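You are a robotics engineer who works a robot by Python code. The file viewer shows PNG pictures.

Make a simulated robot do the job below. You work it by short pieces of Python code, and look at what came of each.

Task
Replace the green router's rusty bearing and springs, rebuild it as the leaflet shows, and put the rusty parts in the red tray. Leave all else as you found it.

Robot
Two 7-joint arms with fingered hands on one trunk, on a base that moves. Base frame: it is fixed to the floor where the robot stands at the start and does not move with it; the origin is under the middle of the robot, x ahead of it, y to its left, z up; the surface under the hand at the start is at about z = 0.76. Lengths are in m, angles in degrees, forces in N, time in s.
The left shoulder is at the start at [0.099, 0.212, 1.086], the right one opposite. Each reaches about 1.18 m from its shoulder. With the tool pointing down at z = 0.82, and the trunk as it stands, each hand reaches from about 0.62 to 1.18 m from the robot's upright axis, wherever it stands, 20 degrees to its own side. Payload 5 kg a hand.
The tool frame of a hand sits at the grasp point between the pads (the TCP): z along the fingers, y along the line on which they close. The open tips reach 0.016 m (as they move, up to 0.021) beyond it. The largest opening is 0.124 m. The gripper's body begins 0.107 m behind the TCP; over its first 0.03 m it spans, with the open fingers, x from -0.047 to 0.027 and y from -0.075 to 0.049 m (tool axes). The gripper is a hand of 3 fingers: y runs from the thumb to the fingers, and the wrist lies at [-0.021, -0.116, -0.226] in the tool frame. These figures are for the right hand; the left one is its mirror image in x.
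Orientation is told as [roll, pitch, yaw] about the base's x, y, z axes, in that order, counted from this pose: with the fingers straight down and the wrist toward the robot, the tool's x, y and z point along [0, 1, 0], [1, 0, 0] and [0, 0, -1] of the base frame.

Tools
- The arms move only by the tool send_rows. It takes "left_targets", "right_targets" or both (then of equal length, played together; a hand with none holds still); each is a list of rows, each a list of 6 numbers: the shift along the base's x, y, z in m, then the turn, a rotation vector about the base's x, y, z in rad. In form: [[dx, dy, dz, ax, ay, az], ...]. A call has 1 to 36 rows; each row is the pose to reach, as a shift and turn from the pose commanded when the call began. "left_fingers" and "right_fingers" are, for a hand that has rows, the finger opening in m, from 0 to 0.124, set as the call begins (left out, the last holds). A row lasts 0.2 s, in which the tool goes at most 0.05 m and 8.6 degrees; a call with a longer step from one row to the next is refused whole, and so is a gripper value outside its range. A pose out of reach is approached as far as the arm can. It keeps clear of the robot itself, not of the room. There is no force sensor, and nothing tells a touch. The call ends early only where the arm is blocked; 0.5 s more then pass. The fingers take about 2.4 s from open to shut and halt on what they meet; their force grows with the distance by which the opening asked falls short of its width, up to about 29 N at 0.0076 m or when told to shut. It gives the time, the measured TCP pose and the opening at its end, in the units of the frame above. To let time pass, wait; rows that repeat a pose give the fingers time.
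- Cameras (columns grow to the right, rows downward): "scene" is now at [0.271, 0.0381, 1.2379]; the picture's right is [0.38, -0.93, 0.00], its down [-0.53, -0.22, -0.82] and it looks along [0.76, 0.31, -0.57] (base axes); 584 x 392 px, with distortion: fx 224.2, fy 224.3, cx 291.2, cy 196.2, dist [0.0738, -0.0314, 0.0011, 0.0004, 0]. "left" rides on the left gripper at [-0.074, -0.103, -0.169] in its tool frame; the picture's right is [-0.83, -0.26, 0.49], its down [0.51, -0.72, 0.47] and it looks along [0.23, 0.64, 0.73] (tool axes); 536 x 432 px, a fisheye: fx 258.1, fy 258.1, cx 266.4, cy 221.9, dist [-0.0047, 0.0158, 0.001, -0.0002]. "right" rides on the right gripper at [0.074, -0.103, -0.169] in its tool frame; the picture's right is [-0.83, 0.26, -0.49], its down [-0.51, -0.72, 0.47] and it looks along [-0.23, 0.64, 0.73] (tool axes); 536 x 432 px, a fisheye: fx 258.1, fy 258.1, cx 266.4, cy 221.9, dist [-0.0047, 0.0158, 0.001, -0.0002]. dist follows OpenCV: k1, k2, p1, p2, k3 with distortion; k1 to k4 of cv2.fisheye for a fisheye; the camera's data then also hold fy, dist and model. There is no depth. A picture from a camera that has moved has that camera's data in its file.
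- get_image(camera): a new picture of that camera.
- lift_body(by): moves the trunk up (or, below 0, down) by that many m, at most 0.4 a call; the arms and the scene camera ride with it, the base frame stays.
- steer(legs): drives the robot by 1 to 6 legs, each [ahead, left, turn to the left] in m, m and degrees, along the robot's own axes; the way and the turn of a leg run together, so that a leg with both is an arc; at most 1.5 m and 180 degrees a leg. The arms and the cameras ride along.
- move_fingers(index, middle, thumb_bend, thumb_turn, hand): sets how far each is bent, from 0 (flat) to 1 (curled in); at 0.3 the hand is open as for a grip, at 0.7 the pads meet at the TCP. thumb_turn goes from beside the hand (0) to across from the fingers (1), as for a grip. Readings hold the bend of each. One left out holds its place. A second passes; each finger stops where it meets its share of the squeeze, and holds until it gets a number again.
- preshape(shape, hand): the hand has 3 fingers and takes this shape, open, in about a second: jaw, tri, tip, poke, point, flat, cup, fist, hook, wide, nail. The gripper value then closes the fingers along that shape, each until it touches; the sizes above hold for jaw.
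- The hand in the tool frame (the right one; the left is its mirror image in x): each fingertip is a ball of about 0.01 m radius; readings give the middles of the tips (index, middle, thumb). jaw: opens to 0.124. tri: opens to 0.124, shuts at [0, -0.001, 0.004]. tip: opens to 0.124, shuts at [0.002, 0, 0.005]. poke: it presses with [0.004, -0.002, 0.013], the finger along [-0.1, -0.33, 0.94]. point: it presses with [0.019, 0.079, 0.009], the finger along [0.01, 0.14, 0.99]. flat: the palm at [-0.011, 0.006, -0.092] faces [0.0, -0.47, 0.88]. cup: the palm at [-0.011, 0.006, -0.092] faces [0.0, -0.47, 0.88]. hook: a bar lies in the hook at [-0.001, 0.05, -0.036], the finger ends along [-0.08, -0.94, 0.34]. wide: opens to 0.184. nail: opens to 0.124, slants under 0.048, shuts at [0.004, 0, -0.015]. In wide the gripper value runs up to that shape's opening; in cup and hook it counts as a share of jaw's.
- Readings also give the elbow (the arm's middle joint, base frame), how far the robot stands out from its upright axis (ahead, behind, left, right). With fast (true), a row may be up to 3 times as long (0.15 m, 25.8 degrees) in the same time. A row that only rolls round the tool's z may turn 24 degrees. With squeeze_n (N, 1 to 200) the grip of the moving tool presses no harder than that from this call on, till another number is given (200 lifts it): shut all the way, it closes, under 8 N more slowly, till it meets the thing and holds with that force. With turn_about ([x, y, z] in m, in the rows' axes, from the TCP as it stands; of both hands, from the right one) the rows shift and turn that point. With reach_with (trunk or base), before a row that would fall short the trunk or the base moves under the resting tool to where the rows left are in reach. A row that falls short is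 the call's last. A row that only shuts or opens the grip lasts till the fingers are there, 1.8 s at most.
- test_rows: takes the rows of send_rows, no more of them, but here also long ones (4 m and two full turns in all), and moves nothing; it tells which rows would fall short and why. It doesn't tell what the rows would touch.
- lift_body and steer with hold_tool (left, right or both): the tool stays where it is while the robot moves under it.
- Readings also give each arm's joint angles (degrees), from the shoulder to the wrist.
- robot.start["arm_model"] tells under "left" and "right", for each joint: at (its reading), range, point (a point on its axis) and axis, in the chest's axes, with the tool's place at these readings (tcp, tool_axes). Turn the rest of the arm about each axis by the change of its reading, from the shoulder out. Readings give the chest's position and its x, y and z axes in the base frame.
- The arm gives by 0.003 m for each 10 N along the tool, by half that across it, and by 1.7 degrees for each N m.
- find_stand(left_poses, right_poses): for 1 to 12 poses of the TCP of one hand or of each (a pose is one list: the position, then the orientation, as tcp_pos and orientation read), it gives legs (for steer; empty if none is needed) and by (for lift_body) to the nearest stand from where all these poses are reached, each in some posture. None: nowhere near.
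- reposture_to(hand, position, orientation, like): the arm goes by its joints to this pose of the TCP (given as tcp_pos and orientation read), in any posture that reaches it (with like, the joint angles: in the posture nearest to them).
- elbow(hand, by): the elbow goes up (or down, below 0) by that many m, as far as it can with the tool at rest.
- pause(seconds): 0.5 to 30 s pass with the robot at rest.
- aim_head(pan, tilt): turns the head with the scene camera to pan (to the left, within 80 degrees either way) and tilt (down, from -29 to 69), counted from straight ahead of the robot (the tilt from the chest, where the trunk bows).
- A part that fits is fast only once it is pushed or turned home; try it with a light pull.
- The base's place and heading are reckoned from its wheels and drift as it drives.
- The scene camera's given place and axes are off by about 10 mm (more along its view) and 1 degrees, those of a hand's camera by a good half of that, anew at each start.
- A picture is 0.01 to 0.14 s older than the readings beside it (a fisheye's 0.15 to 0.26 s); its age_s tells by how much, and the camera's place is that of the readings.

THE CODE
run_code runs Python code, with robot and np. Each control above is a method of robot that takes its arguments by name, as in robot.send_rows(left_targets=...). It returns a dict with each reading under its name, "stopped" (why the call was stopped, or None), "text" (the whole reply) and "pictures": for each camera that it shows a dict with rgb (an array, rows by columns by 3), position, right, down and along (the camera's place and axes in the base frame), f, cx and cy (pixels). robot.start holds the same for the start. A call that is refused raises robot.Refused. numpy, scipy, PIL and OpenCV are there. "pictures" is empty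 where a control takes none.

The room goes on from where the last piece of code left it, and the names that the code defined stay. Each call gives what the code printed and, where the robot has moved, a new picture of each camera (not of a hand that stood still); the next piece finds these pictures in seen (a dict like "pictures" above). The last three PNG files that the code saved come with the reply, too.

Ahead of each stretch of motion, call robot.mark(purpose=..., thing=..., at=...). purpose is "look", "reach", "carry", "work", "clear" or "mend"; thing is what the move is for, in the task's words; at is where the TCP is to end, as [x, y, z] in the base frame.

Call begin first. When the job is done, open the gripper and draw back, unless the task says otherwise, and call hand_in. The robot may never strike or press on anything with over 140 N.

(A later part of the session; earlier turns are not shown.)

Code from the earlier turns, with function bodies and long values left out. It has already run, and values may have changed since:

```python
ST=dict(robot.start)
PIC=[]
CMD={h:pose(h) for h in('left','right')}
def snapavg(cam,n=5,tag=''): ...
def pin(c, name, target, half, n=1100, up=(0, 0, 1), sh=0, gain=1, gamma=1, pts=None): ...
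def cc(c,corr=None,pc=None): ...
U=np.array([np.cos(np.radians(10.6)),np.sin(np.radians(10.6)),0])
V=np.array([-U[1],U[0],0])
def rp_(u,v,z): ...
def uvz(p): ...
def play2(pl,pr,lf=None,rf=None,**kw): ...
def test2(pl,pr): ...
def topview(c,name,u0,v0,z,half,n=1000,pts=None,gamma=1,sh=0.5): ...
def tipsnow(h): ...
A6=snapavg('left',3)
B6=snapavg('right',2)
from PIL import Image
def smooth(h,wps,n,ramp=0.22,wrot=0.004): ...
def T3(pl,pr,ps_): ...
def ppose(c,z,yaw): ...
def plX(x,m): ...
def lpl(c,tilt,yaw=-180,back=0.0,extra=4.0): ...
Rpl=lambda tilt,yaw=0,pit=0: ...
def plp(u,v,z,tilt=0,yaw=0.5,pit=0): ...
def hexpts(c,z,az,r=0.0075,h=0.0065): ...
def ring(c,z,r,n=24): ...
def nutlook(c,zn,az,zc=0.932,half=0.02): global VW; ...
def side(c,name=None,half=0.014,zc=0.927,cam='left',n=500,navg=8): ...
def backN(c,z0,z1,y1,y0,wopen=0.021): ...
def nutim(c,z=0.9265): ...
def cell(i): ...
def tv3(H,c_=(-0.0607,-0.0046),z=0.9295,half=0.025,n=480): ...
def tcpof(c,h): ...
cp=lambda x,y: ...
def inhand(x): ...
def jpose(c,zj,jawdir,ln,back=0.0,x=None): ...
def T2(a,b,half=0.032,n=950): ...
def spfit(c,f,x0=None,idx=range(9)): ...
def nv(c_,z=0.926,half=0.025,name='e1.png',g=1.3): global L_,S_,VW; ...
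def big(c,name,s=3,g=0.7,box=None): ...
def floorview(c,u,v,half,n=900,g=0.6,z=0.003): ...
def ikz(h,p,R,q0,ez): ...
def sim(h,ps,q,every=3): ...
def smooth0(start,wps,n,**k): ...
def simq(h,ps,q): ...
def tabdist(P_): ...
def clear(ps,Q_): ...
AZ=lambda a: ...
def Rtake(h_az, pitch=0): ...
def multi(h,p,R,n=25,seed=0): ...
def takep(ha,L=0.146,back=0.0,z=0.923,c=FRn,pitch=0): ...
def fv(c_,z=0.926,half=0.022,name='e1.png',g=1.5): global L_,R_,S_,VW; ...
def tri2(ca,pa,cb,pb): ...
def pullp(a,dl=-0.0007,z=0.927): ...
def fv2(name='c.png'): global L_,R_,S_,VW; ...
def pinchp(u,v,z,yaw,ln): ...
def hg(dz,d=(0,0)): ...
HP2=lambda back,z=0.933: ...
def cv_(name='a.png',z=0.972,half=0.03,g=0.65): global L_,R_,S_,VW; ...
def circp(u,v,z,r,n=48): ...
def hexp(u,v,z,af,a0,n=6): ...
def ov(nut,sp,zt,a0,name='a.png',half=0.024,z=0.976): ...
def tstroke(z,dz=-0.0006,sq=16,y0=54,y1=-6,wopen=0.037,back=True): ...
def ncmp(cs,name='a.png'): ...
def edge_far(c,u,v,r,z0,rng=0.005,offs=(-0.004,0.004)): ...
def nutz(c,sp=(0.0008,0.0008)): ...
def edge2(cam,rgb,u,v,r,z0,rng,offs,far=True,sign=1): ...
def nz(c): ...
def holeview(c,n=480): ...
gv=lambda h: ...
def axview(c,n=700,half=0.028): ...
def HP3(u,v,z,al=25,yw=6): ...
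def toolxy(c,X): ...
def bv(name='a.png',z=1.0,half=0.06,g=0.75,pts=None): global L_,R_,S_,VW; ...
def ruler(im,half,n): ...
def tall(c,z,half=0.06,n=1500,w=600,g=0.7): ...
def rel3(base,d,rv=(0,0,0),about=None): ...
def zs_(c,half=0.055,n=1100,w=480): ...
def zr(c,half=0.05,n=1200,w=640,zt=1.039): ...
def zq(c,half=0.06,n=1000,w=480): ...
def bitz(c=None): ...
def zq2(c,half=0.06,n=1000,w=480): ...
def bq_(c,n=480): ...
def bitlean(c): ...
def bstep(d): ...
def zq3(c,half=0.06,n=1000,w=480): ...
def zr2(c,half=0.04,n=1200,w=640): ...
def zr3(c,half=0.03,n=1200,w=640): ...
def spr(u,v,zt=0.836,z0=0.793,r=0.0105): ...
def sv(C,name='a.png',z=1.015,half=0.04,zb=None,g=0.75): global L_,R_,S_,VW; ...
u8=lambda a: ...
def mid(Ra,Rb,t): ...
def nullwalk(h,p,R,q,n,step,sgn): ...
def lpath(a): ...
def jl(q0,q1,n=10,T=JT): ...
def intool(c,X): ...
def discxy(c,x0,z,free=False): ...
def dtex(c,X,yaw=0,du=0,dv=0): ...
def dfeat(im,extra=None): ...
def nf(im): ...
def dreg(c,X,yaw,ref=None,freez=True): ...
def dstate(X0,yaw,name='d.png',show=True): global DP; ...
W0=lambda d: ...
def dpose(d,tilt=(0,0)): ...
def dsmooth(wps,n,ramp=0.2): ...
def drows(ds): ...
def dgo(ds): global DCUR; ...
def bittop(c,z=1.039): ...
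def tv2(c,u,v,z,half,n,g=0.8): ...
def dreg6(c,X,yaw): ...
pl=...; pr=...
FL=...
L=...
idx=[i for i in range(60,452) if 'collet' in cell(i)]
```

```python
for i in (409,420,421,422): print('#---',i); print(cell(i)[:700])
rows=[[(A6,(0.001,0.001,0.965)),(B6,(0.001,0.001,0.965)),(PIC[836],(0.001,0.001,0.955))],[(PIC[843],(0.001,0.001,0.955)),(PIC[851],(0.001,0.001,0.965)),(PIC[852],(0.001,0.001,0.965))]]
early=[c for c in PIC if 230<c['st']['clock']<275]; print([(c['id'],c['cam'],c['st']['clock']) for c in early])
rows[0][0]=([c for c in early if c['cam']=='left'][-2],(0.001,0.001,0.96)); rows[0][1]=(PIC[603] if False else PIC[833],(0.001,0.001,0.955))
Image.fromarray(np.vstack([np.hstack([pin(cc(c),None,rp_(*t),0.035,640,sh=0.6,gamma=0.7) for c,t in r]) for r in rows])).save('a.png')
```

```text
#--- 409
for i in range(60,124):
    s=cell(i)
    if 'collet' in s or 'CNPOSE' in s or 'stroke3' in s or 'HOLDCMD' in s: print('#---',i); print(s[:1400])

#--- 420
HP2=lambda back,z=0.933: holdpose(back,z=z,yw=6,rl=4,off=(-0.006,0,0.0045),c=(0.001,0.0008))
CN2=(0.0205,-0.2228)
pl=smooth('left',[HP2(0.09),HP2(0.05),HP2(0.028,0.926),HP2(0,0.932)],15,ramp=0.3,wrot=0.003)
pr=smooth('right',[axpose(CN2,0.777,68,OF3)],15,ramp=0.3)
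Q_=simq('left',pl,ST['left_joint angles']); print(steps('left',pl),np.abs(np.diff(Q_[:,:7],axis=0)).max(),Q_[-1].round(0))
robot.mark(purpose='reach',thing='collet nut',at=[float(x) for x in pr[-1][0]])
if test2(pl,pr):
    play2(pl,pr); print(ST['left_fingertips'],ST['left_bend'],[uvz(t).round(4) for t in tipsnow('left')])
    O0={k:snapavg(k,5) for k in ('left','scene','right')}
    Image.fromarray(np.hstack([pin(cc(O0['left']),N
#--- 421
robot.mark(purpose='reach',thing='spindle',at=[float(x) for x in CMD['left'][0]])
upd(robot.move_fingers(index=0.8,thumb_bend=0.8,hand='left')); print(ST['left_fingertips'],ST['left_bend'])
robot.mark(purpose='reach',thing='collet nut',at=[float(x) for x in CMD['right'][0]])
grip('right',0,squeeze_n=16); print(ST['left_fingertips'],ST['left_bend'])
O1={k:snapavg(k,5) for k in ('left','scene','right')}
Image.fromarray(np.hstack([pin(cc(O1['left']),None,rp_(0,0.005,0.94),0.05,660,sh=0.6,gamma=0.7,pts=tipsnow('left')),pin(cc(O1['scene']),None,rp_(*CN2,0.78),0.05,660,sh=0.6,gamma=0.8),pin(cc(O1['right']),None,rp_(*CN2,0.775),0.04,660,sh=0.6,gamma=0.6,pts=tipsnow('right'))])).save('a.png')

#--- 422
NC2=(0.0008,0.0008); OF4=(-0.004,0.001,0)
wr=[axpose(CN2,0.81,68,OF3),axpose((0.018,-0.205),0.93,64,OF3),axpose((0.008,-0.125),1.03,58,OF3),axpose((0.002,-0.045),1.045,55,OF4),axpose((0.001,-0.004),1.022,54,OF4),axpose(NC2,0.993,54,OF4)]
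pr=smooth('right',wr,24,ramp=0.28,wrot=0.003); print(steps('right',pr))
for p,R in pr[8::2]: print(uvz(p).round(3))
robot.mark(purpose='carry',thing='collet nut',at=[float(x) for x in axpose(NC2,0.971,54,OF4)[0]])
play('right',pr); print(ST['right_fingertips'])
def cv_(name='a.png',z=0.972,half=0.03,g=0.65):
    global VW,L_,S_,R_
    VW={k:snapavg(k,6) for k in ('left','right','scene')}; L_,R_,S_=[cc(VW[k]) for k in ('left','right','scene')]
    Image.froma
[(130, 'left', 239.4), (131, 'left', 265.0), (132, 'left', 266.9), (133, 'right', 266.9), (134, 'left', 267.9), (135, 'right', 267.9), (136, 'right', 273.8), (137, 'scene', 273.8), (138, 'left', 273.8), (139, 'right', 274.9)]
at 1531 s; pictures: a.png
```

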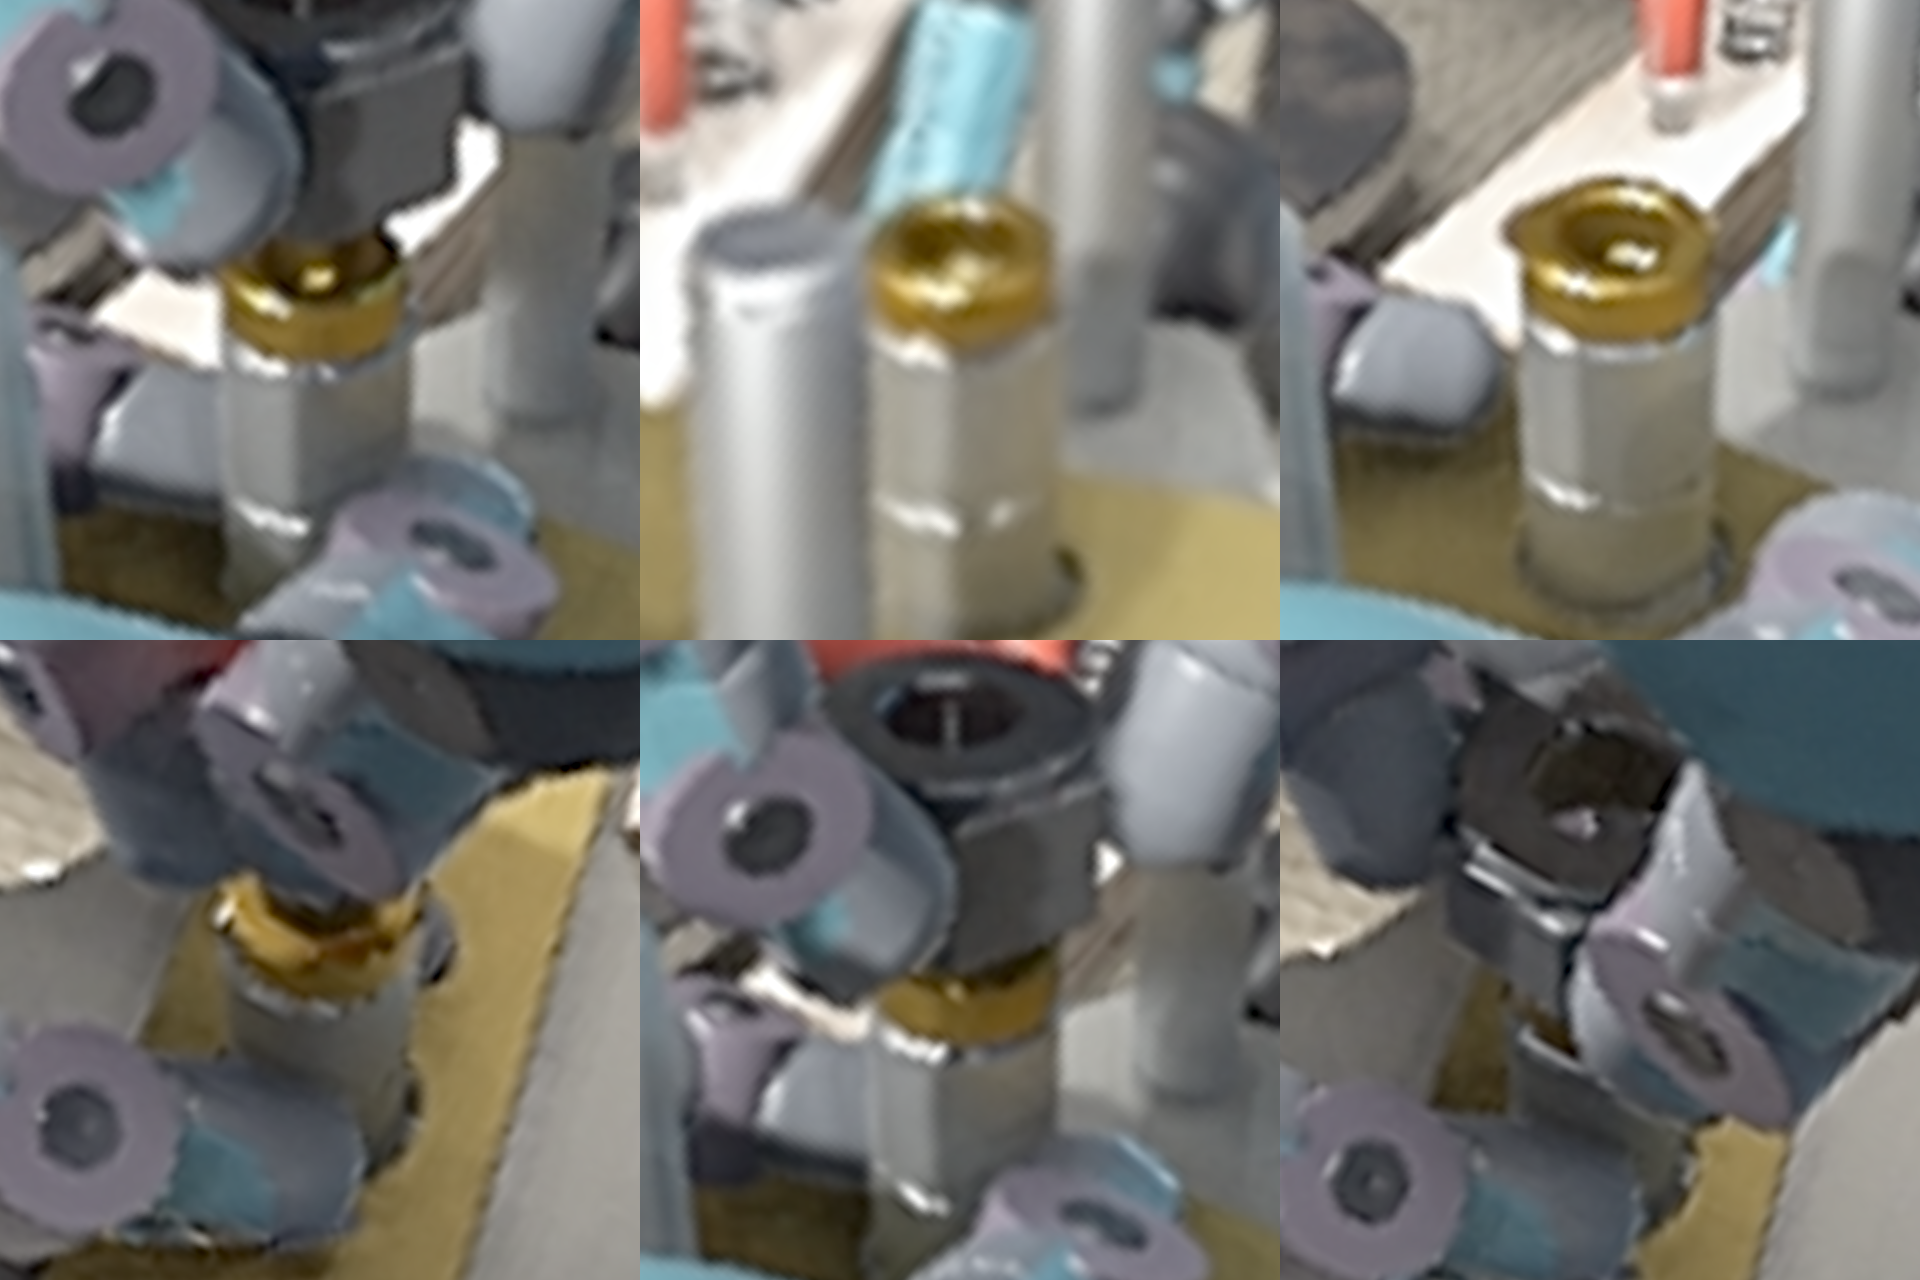

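Request:
hand_in()

```text
Handed in.
```

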